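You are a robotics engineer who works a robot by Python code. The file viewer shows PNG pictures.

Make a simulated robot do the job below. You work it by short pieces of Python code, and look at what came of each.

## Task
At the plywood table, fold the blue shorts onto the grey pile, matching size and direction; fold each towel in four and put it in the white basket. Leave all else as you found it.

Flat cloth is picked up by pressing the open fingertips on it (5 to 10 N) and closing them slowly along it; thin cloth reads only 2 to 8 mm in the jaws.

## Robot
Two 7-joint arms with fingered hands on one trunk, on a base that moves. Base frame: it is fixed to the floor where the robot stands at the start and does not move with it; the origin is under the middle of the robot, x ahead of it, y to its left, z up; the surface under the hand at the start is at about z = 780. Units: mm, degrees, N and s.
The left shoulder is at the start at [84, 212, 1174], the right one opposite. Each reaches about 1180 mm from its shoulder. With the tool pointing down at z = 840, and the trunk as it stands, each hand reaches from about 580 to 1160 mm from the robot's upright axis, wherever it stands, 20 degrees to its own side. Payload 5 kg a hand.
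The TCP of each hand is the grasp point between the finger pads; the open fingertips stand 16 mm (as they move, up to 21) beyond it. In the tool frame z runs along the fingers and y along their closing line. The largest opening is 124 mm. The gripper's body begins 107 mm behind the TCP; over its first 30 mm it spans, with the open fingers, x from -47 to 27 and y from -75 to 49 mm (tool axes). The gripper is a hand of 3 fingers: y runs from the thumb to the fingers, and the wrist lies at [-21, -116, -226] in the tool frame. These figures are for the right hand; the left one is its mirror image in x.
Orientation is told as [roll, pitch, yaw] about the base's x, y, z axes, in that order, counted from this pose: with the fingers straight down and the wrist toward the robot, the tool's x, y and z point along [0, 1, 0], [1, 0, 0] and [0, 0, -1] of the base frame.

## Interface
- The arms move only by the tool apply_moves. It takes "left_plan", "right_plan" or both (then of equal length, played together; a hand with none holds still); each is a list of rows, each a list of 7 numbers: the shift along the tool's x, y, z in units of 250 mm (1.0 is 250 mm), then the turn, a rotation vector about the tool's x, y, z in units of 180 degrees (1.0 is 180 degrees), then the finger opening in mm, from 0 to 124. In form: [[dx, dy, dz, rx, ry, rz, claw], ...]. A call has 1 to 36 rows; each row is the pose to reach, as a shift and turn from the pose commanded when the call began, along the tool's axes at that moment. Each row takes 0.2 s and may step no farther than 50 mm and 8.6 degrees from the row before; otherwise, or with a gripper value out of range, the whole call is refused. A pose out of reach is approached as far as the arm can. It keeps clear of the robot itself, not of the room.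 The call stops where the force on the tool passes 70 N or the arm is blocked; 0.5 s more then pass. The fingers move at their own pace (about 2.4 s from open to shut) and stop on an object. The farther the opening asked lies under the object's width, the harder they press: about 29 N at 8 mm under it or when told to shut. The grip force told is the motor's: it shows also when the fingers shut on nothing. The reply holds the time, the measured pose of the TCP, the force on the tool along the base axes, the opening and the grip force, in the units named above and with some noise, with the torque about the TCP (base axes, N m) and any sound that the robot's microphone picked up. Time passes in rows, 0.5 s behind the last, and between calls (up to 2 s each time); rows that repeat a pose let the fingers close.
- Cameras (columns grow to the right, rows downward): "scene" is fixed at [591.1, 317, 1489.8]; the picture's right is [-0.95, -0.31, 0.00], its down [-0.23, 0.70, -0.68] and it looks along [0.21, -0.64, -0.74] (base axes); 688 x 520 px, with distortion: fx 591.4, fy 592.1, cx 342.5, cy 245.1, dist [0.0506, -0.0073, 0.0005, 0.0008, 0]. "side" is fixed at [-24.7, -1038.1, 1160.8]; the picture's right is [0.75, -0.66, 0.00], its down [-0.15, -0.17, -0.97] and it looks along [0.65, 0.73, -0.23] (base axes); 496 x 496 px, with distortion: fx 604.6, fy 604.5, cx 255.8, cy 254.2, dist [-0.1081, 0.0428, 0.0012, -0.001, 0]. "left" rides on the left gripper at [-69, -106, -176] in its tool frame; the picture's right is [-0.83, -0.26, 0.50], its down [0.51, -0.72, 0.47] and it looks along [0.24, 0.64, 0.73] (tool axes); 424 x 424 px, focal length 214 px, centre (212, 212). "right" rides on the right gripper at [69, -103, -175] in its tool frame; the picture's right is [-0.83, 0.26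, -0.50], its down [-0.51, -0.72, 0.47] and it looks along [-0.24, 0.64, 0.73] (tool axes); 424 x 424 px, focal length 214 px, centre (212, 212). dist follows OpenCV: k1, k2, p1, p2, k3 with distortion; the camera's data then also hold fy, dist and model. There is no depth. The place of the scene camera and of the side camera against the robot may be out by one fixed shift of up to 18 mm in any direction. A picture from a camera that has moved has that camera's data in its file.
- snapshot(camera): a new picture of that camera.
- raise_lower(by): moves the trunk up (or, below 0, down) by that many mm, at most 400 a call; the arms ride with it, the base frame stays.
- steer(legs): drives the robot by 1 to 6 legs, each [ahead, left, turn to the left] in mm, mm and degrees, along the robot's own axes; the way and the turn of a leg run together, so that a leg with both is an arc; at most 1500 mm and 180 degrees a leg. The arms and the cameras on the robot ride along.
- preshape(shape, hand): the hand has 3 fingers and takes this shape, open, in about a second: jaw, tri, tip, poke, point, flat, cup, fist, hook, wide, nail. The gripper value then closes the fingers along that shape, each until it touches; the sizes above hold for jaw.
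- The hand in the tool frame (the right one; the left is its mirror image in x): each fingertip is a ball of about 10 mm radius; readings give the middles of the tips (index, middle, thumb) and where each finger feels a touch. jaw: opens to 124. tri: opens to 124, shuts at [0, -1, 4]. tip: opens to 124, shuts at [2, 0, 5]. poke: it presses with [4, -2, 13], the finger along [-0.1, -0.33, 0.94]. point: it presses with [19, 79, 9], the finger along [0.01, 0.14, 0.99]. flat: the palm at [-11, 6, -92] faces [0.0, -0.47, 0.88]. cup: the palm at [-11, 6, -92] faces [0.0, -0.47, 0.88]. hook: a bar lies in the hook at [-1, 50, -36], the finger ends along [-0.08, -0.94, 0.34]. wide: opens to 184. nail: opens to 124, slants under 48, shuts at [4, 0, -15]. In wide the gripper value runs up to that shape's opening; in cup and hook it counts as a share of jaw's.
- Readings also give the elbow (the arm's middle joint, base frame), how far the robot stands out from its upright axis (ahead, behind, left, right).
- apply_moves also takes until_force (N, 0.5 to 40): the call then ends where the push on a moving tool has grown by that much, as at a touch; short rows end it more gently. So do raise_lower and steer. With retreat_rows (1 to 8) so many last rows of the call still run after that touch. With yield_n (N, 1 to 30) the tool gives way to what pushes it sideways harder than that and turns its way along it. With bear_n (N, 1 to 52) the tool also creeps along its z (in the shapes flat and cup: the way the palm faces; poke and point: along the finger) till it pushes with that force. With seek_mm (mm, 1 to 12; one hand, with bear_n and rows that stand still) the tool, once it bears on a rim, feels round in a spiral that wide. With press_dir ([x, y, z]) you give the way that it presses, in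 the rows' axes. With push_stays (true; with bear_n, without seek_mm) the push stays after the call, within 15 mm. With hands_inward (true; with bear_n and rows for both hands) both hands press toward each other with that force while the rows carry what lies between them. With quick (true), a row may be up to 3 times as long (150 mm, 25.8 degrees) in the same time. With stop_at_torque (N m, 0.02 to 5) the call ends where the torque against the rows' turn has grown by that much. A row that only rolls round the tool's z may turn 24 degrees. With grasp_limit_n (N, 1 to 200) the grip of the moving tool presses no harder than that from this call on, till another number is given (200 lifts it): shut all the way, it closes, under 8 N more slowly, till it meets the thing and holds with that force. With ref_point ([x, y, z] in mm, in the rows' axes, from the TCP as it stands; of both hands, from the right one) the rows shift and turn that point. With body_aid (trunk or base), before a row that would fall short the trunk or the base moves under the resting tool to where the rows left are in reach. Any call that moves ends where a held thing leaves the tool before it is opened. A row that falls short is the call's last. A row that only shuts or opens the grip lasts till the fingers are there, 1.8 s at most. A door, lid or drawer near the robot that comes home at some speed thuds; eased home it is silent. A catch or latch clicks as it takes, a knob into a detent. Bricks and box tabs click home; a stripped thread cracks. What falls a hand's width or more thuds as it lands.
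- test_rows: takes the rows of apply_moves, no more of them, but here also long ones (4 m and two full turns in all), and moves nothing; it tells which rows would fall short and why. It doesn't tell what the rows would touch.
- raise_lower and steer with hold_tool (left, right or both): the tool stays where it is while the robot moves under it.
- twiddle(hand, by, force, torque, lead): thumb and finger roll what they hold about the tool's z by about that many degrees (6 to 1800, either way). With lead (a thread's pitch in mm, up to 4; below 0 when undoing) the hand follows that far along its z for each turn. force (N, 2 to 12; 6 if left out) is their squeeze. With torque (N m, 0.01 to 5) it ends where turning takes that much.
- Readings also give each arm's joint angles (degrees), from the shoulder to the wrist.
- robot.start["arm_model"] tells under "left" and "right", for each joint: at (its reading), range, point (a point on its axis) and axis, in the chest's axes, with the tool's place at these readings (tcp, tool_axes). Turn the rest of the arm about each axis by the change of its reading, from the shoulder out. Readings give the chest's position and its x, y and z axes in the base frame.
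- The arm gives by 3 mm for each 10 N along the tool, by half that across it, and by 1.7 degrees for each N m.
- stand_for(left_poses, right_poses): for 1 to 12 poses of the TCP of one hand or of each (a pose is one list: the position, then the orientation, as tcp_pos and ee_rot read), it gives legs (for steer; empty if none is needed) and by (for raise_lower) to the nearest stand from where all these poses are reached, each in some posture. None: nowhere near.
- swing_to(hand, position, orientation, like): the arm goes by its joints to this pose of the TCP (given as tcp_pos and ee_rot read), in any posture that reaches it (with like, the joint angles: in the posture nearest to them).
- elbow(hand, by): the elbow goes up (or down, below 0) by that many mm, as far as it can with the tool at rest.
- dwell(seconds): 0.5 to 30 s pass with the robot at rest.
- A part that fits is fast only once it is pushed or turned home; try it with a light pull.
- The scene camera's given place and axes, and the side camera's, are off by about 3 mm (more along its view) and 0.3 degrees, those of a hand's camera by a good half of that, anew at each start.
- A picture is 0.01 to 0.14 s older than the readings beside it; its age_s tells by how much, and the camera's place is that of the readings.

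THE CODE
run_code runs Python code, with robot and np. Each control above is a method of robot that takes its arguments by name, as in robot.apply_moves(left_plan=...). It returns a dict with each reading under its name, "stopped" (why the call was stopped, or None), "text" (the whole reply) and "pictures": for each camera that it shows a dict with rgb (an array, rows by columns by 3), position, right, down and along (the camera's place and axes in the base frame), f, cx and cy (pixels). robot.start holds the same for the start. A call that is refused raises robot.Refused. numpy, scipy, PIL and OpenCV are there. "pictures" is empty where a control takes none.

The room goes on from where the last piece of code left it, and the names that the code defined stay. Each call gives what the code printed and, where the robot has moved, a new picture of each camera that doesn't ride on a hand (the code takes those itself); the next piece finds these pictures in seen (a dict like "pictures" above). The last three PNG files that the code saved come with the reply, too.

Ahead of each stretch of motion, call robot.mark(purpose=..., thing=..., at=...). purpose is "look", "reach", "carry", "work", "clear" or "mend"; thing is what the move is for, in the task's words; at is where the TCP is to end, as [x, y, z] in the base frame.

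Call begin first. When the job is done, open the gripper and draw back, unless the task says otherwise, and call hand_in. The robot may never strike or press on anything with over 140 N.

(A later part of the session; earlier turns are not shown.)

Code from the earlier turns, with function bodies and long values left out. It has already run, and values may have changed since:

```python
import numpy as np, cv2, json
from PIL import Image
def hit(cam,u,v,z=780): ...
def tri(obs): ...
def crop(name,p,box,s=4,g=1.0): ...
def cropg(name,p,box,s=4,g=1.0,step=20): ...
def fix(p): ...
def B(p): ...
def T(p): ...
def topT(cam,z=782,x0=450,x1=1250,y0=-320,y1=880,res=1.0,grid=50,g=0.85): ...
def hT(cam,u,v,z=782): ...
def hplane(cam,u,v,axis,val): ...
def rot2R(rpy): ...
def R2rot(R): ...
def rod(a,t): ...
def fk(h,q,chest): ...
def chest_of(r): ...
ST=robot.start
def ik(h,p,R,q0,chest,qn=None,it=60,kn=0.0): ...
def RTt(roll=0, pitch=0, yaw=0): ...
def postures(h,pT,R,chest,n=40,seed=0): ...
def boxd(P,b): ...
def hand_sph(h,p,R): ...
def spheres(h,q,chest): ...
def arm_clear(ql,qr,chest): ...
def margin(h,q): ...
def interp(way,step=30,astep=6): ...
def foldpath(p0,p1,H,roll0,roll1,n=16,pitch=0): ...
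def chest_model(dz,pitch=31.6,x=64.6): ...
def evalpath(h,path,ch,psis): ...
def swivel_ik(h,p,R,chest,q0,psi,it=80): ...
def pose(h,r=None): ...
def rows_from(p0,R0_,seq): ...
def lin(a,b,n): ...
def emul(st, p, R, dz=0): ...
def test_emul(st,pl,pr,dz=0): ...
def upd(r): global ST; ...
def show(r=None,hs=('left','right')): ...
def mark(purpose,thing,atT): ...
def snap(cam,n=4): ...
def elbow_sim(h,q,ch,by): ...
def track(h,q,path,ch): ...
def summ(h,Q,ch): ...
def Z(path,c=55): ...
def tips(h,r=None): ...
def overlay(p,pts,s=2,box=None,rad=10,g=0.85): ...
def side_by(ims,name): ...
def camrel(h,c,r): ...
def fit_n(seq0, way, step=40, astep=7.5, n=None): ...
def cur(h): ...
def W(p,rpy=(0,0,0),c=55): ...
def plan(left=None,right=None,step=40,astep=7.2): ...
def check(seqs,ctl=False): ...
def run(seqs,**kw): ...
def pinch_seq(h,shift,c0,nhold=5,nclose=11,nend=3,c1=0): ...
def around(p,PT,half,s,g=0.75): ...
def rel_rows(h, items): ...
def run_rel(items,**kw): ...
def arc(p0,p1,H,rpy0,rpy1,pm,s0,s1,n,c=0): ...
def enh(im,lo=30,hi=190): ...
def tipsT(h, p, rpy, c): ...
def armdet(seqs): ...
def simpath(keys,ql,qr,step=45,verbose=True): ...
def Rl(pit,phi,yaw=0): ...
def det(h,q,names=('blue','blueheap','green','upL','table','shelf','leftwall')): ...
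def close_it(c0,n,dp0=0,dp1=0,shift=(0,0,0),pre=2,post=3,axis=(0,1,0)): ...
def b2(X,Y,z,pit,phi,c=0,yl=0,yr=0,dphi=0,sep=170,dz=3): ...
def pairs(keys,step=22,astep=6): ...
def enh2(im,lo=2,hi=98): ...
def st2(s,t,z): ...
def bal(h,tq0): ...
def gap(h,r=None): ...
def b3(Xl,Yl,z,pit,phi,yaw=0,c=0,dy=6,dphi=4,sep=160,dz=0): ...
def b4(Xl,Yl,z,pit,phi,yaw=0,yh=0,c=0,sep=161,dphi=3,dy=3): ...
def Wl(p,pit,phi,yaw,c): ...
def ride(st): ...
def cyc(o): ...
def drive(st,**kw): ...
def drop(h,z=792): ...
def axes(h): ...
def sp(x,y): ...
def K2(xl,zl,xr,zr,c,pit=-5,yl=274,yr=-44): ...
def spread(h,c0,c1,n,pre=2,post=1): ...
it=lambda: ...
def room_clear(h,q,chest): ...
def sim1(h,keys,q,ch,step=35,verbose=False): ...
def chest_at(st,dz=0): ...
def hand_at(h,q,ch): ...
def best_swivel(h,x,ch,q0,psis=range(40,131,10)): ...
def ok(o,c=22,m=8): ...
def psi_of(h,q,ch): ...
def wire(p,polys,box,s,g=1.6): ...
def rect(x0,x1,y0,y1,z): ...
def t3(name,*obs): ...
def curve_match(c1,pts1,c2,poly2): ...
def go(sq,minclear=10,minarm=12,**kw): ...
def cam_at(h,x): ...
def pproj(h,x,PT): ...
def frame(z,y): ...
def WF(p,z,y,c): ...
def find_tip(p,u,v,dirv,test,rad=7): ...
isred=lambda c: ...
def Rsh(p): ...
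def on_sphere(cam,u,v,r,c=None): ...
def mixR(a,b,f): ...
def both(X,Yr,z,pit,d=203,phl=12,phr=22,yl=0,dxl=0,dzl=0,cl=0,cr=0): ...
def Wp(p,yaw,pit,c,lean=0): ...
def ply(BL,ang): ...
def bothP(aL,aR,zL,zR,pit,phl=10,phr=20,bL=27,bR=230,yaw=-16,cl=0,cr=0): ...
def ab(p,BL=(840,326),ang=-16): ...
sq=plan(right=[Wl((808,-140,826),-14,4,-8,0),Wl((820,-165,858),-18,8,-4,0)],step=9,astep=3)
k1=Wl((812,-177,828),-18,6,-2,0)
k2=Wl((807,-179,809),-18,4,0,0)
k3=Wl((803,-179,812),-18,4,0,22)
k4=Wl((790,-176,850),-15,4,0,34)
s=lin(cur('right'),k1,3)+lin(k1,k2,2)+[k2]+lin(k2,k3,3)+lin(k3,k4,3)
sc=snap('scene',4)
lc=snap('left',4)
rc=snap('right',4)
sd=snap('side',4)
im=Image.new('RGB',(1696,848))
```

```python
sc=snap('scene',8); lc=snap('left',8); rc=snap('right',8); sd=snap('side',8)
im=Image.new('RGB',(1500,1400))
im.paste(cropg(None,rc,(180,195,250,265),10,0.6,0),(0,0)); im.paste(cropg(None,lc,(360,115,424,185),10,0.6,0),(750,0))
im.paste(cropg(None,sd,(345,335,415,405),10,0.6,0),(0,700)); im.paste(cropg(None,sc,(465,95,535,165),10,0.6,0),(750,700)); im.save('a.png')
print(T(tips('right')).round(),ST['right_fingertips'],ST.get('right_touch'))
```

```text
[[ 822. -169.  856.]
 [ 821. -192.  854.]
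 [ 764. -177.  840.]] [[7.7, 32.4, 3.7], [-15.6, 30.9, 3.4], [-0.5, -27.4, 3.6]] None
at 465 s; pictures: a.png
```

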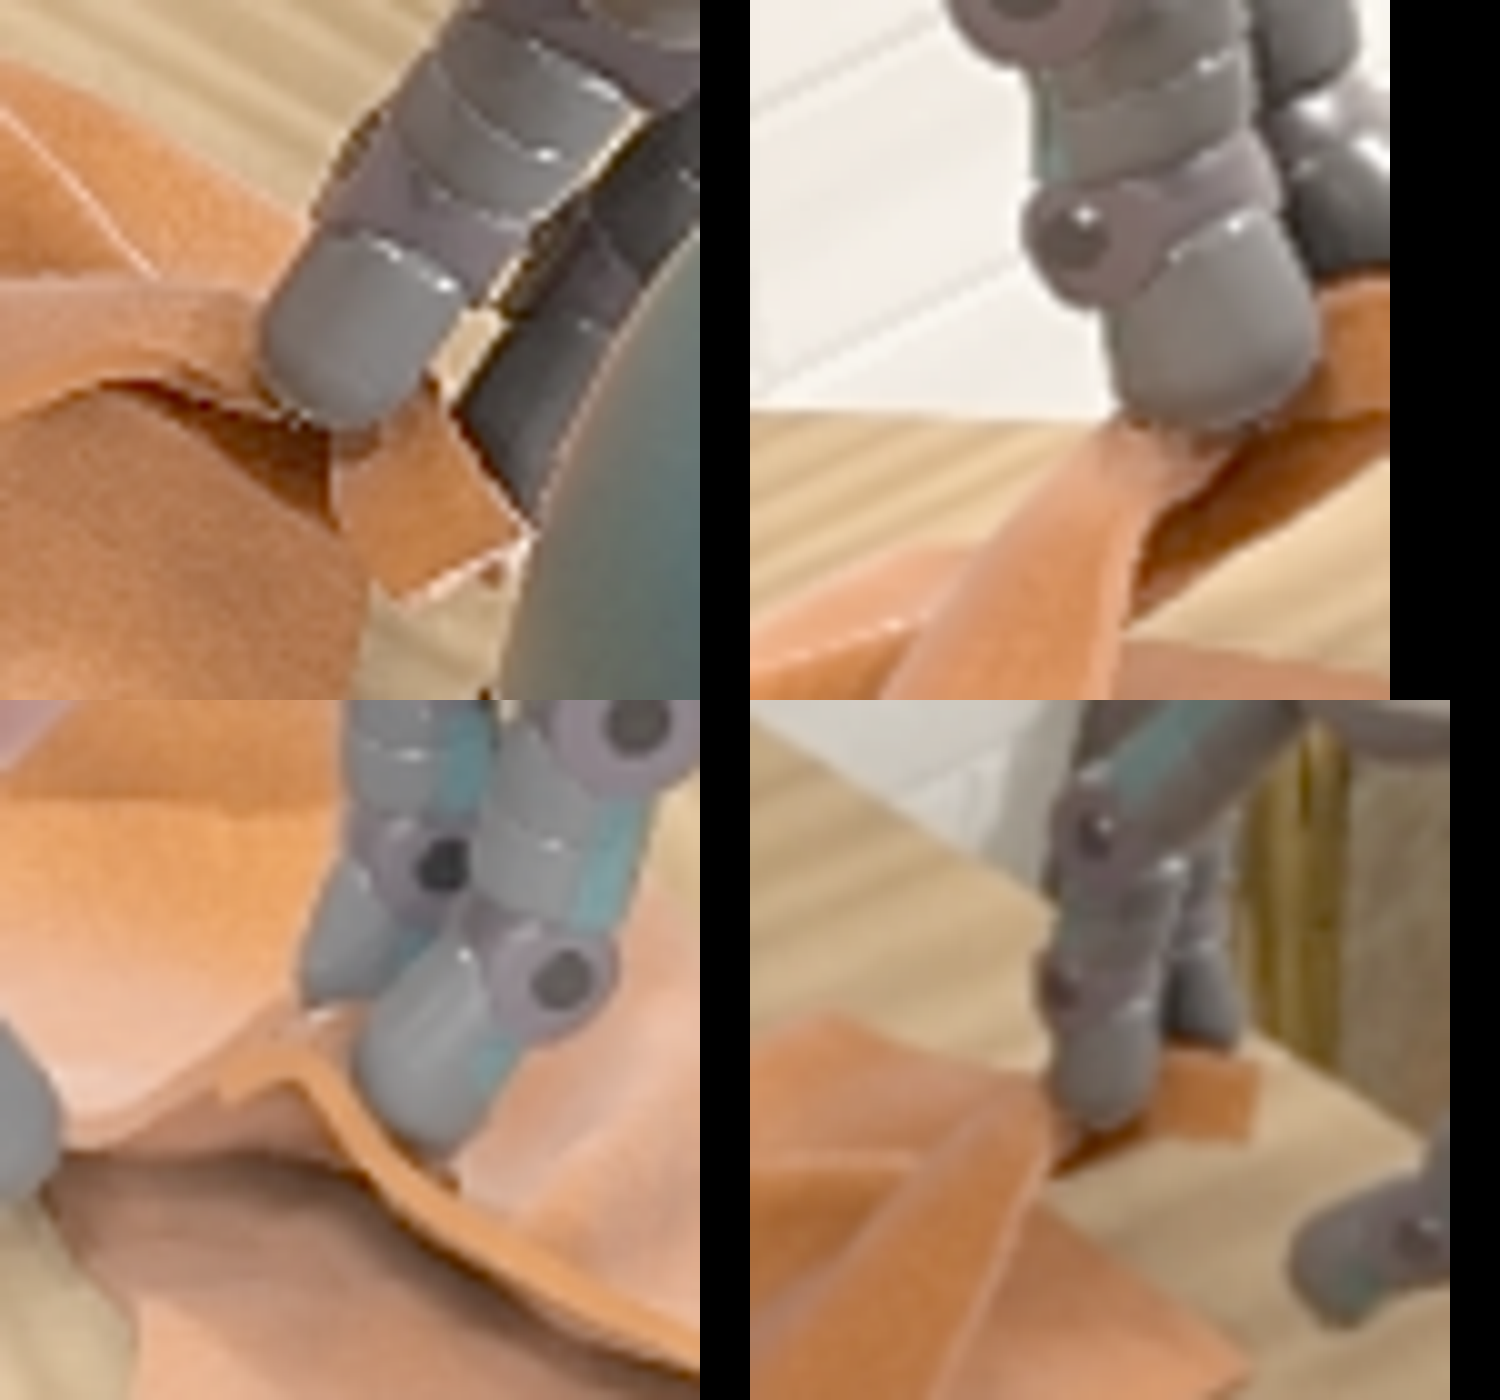

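```python
show()
pr=snap('right'); pl=snap('left'); ps=snap('scene'); pd=snap('side')
print(T(tips('right')), ST['right_fingertips'], [ (k,ST[k]) for k in ST if 'touch' in k])
a=cropg(None,pr,(112,112,312,312),4,0.8,20)
b=around(ps,(810,-170,840),60,6,0.8).resize((800,800))
im=Image.new('RGB',(1600,800)); im.paste(a,(0,0)); im.paste(b,(800,0)); im.save('a.png')
a=around(pl,(810,-170,840),70,6,0.8).resize((800,800))
b=around(pd,(810,-170,840),70,6,0.8).resize((800,800))
im=Image.new('RGB',(1600,800)); im.paste(a,(0,0)); im.paste(b,(800,0)); im.save('b.png')
Image.fromarray(np.asarray(ps['rgb']).astype(np.uint8)).resize((1376,1040),Image.BICUBIC).save('c.png')
```

```text
t 464.2 stopped None base [-79.5, -127.8, -9.7] chest [-13.3, -142.0, 1184.4]
  left T [780.2  92.4 863.6] rpy [ -9.9 -30.3  -8.1] F [ 0.5 -0.2  0.3] w 29.6 g 0.1 el [219. 433. 945.] q [ 87.  33. -68. 104.  27. -38.  47.] ('blueheap', 61)
  right T [ 789.9 -176.9  850.6] rpy [  3.9 -15.1  -0.1] F [0.3 0.1 0. ] w 39.2 g 0.0 el [ 463. -618.  948.] q [ 55.  59. -30. 127.  17. -83.  71.] ('table', 134)
  extra {"right joints allow a turn about the tool's z of": [40.0, -250.0]}
[[ 822.  -169.   856. ]
 [ 820.9 -192.3  854.4]
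 [ 764.4 -177.1  840. ]] [[7.7, 32.4, 3.7], [-15.6, 30.9, 3.4], [-0.5, -27.4, 3.6]] []
at 465 s; pictures: a.png, b.png, c.png
```

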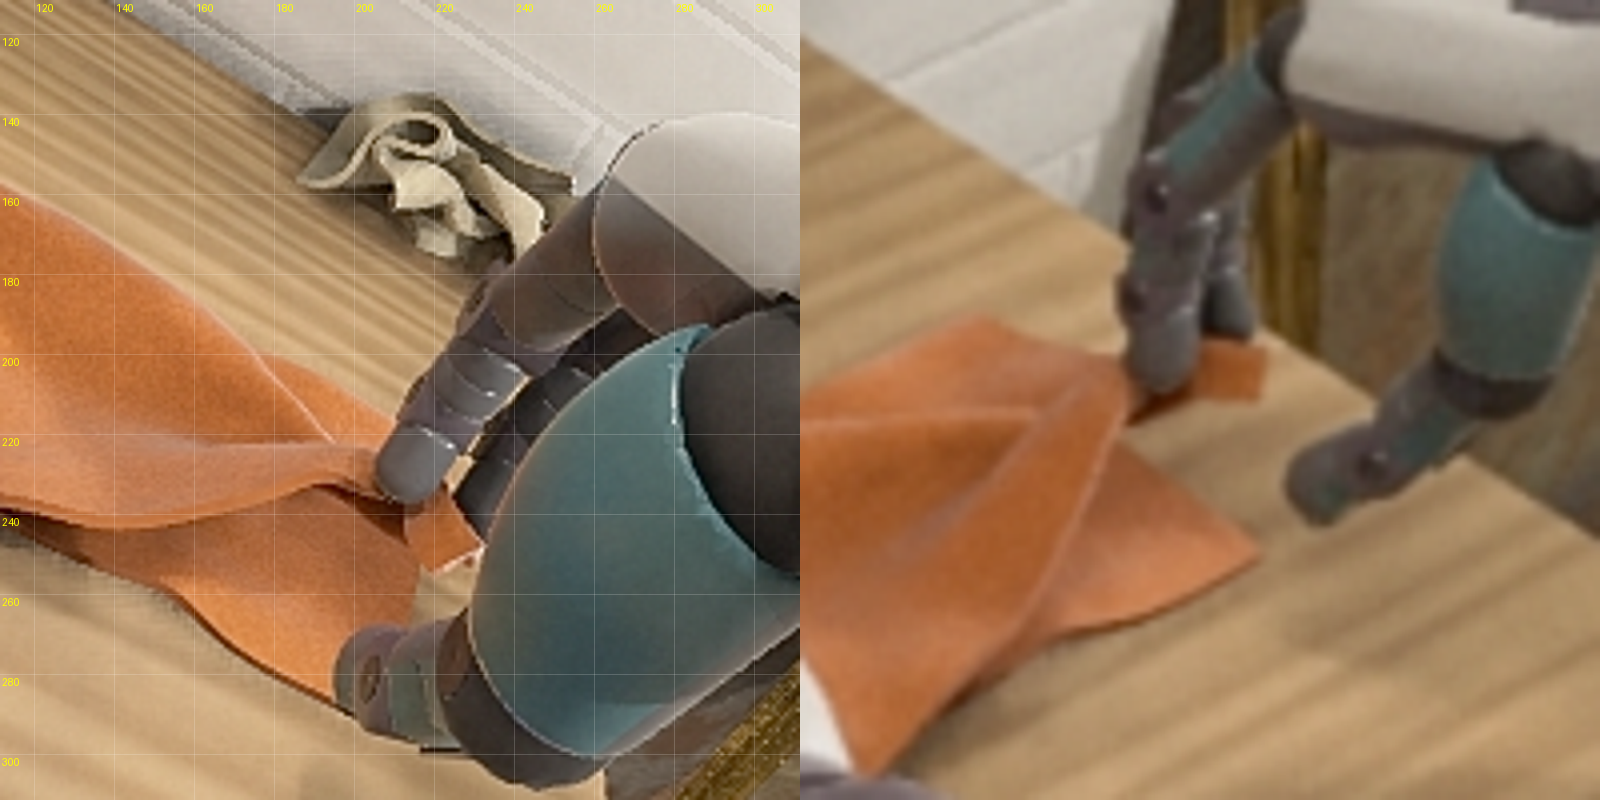

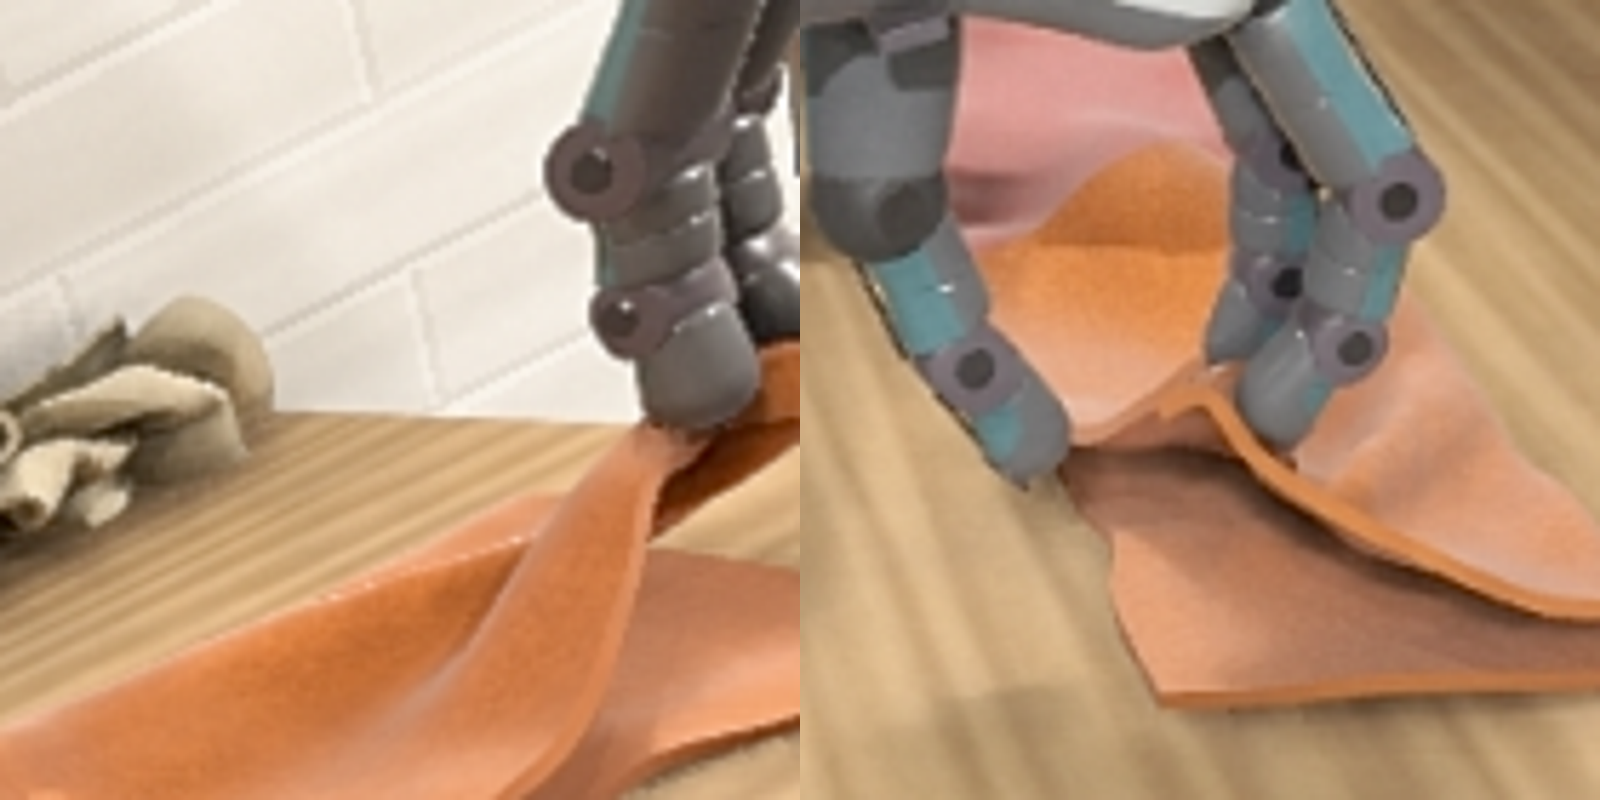

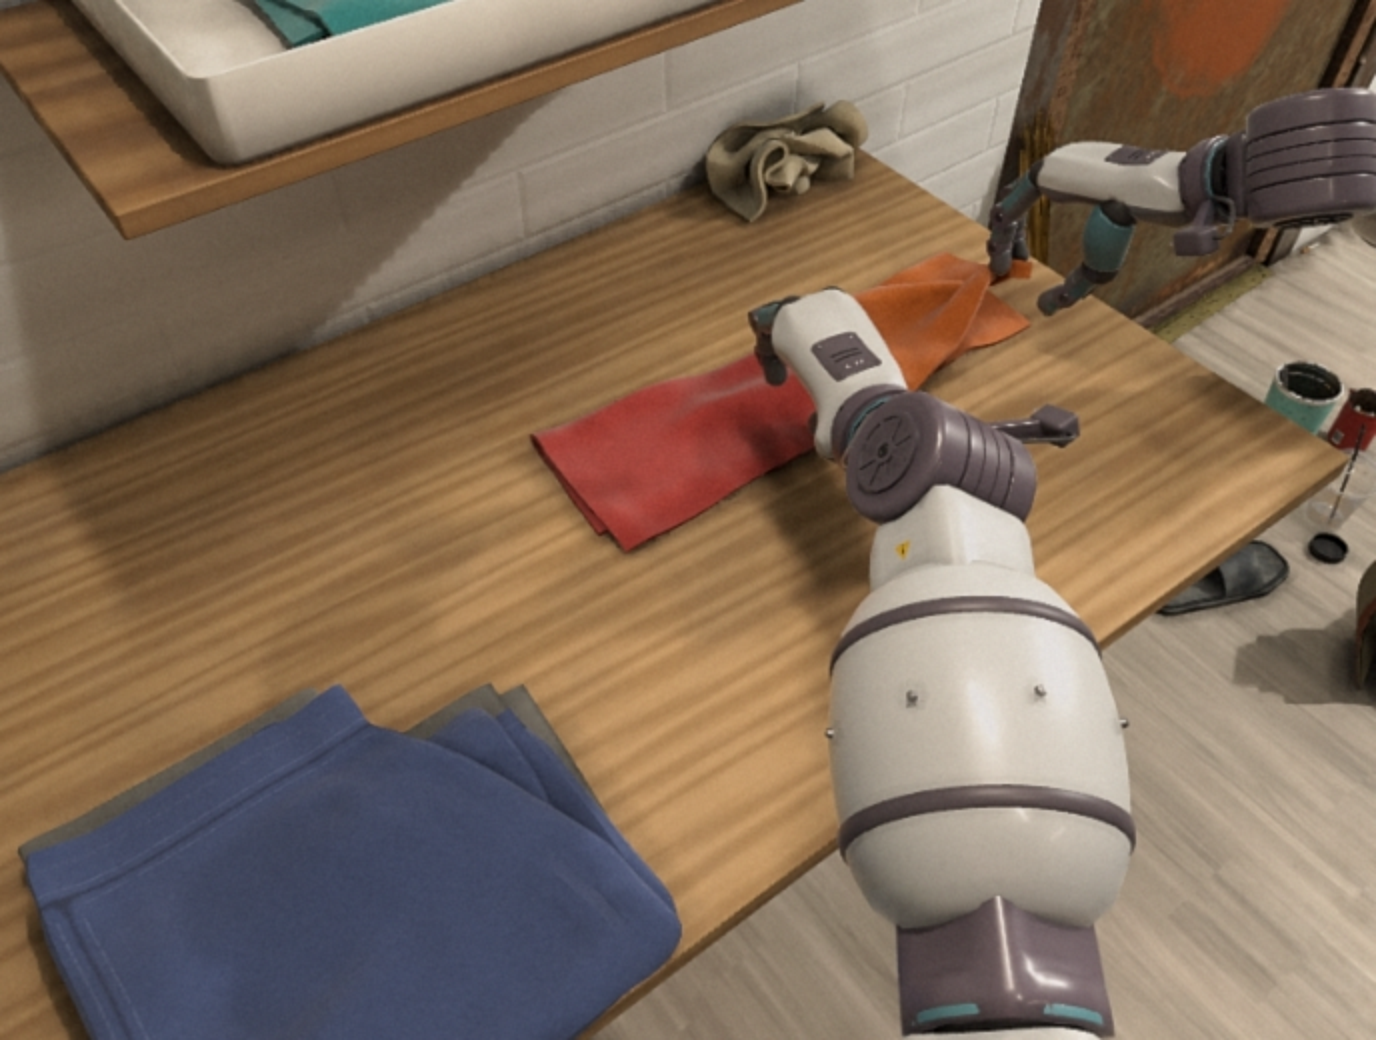

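```python
mark('mend','orange towel corner',(755,-192,846))
sq=plan(right=[Wl((755,-192,846),-15,4,0,95)],step=6)
print(len(sq['right']))
sq['right']+= [sq['right'][-1]]*2
r=go(sq)
def look4(PT,hs=70,name=('a.png','b.png')):
    global pr,pl,ps,pd
    pr=snap('right'); pl=snap('left'); ps=snap('scene'); pd=snap('side')
    im=Image.new('RGB',(1400,1400))
    for i,p in enumerate((pr,ps,pl,pd)):
        im.paste(around(p,PT,hs if p is not pr else 100,6,0.8).resize((700,700)),((i%2)*700,(i//2)*700))
    im.save(name[0])
look4((810,-170,830))
print(T(tips('right')))
```

```text
9
right 11 err 0 margin 12 ('table', 130) at 7 end q [ 50.  63. -29. 132.  16. -83.  75.] el [ 446. -644.  963.]
arms 150
t 467.3 stopped None base [-79.5, -127.8, -9.7] chest [-13.3, -142.0, 1184.4]
  right T [ 755.3 -191.1  845.8] rpy [  3.9 -15.1   0.4] F [0.1 0.4 0.1] w 94.7 g 0.1 el [ 445. -644.  961.] q [ 50.  63. -28. 132.  16. -82.  74.] ('table', 129)
  extra {'left_mean force': [0.29, -0.77, 0.17], 'right_mean force': [0.26, 0.33, 0.21], "right joints allow a turn about the tool's z of": [40.0, -260.0]}
[[ 810.7 -181.4  856.1]
 [ 811.6 -206.   854.4]
 [ 699.9 -191.3  827.7]]
at 467 s; pictures: scene, side, a.png
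```

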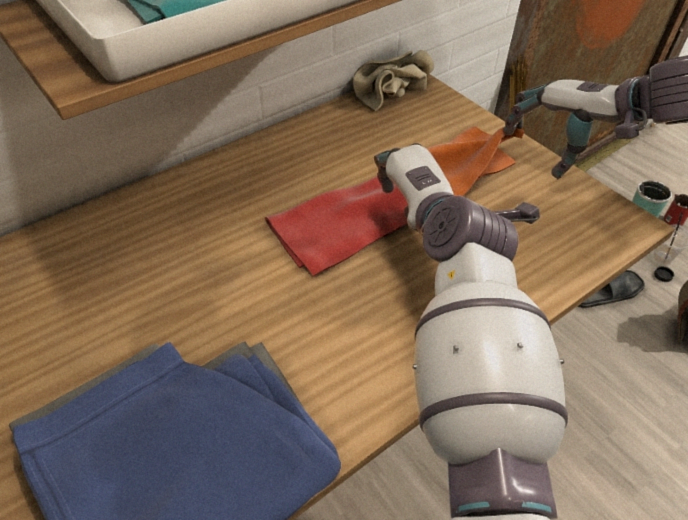

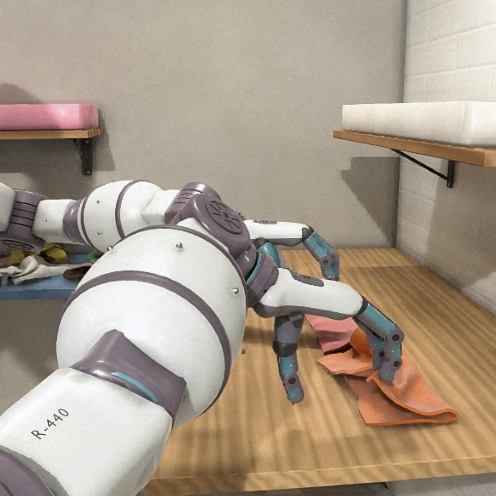

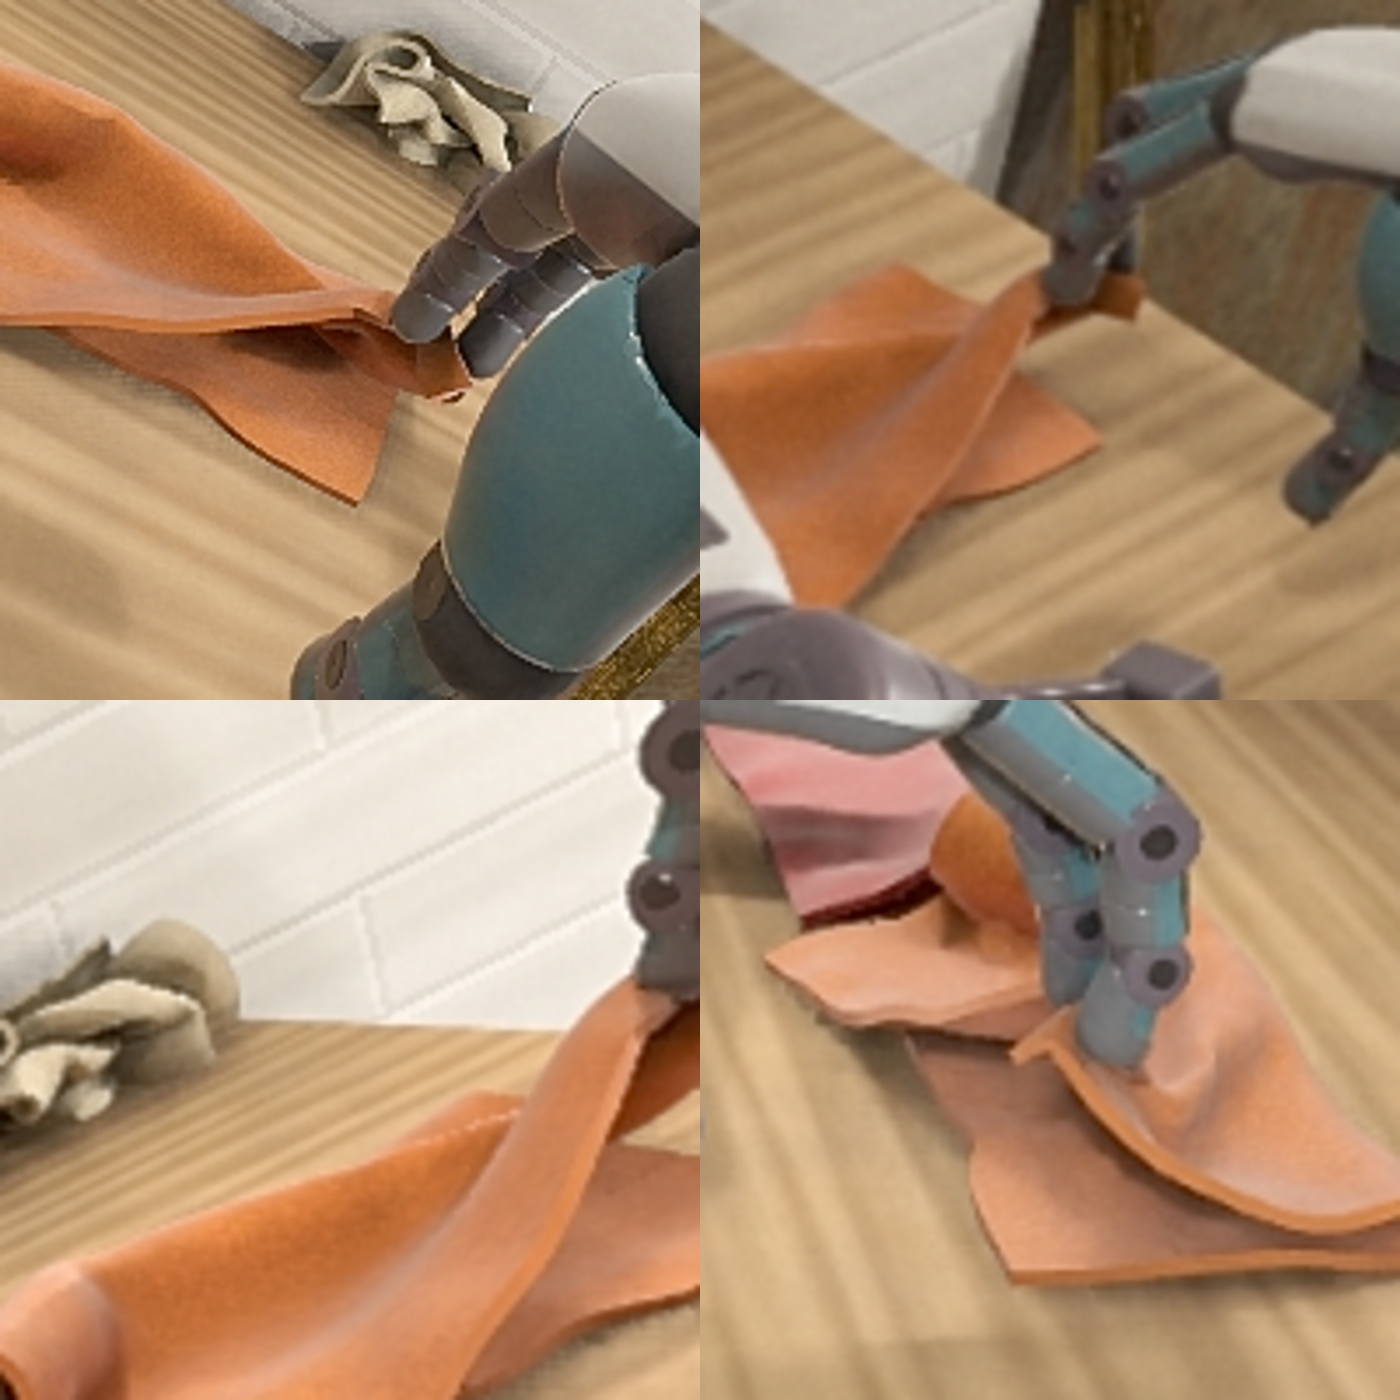

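```python
cropg('a.png',pd,(300,320,480,440),8,0.8,10)
cropg('b.png',ps,(410,100,550,220),10,0.8,10)
cropg('c.png',pr,(20,130,260,310),6,0.8,20)
```

```text
at 467 s; pictures: a.png, b.png, c.png
```

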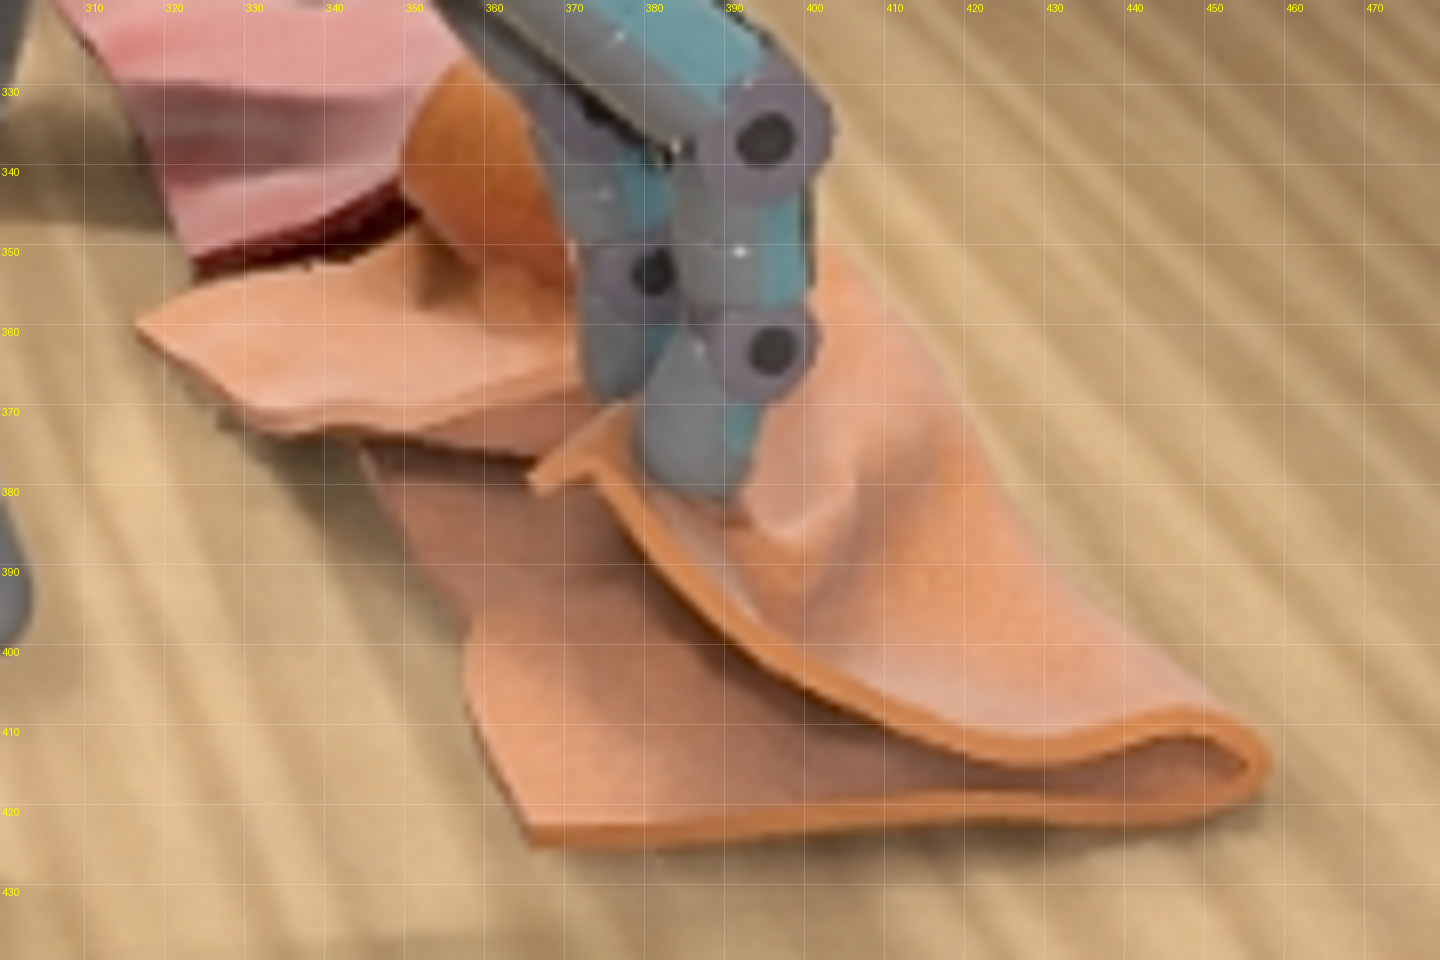

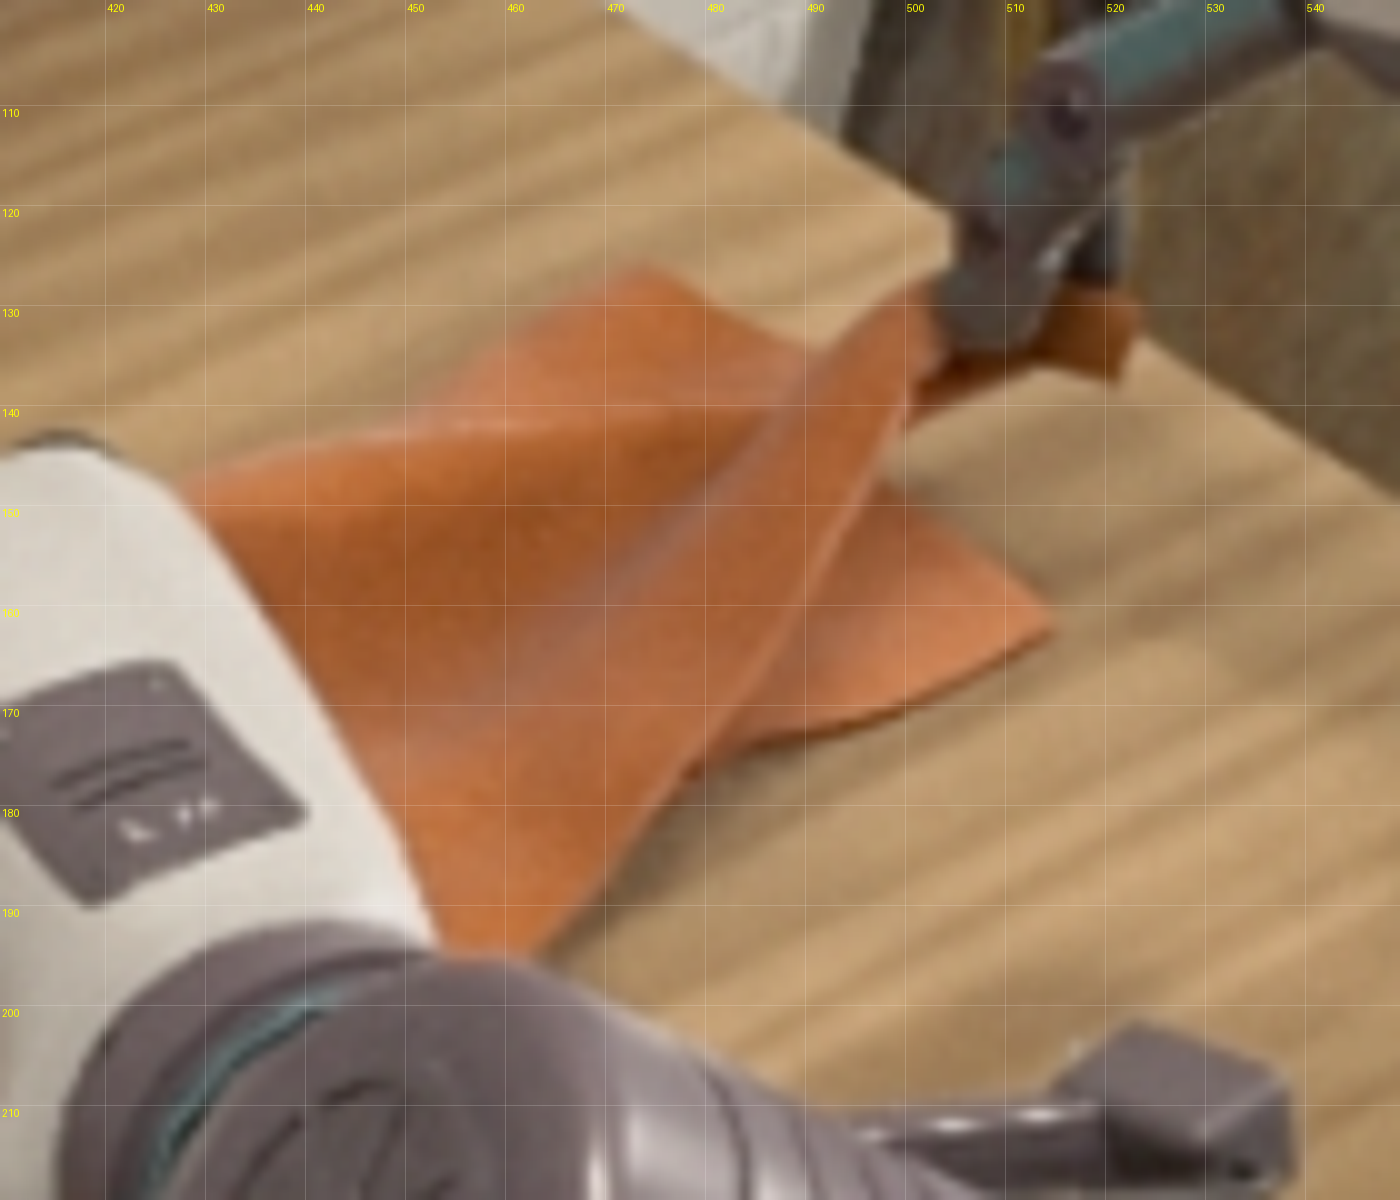

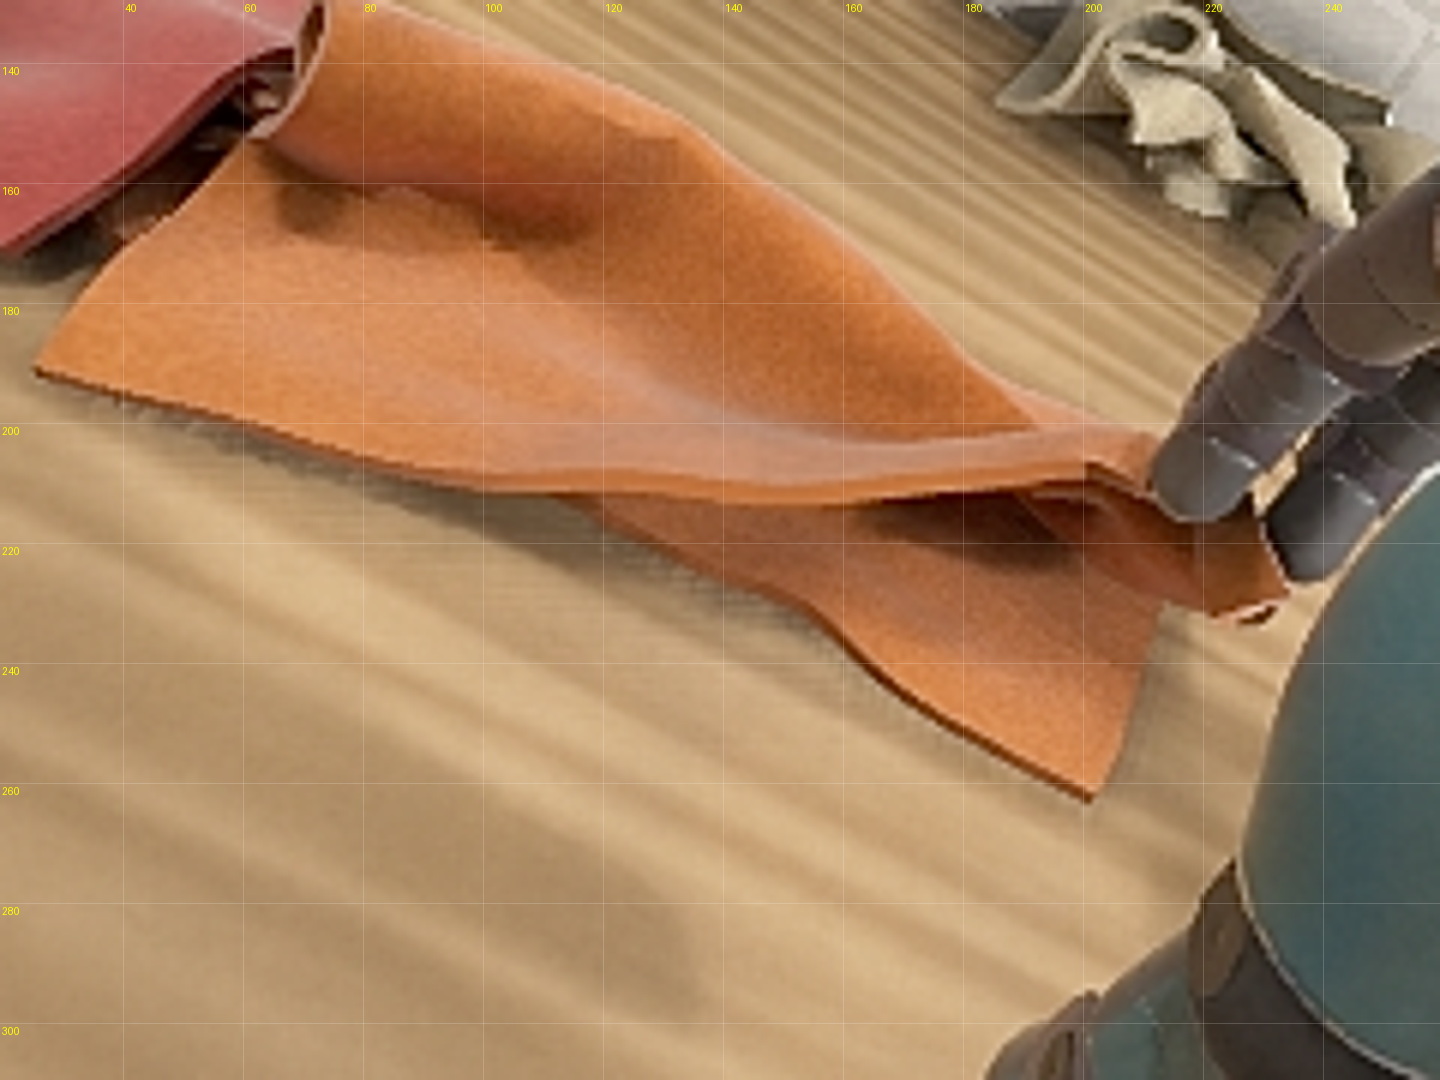

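```python
C2=t3('C2',(pr,25.5,191),(pd,316.5,360))
C4=t3('C4',(pr,201,262),(pd,366,423),(ps,515,162))
C3=t3('C3',(pr,224,232.5),(pd,366,380),(ps,521,137))
F=t3('foldR',(pd,457,414),(ps,474,126.5))
print('C2 on table',hT(pr,25.5,191,786),hT(pd,316.5,360,786))
print('bulge',t3('bulge',(pd,357,327.5),(pr,77,127)))
pr2=pr; cropg('a.png',pr,(0,90,200,240),7,0.8,20)
Image.fromarray(np.asarray(pl['rgb']).astype(np.uint8)).resize((1272,1272),Image.BICUBIC).save('b.png')
```

```text
C2 [771.   3. 785.] [[np.float64(0.1), np.float64(-0.4)], [np.float64(-0.1), np.float64(0.2)]]
C4 [ 796. -198.  783.] [[np.float64(-1.1), np.float64(-1.5)], [np.float64(1.7), np.float64(-0.0)], [np.float64(1.7), np.float64(0.8)]]
C3 [ 794. -195.  842.] [[np.float64(-2.2), np.float64(-1.3)], [np.float64(2.7), np.float64(-0.5)], [np.float64(2.4), np.float64(0.8)]]
foldR [ 915. -206.  791.] [[np.float64(0.9), np.float64(-0.7)], [np.float64(0.3), np.float64(0.7)]]
C2 on table [769.5   2.4 786. ] [770.8   1.4 786. ]
bulge [836.   1. 840.] [[np.float64(0.5), np.float64(-1.0)], [np.float64(-0.4), np.float64(1.6)]]
bulge [835.6   1.4 839.7]
at 467 s; pictures: a.png, b.png
```

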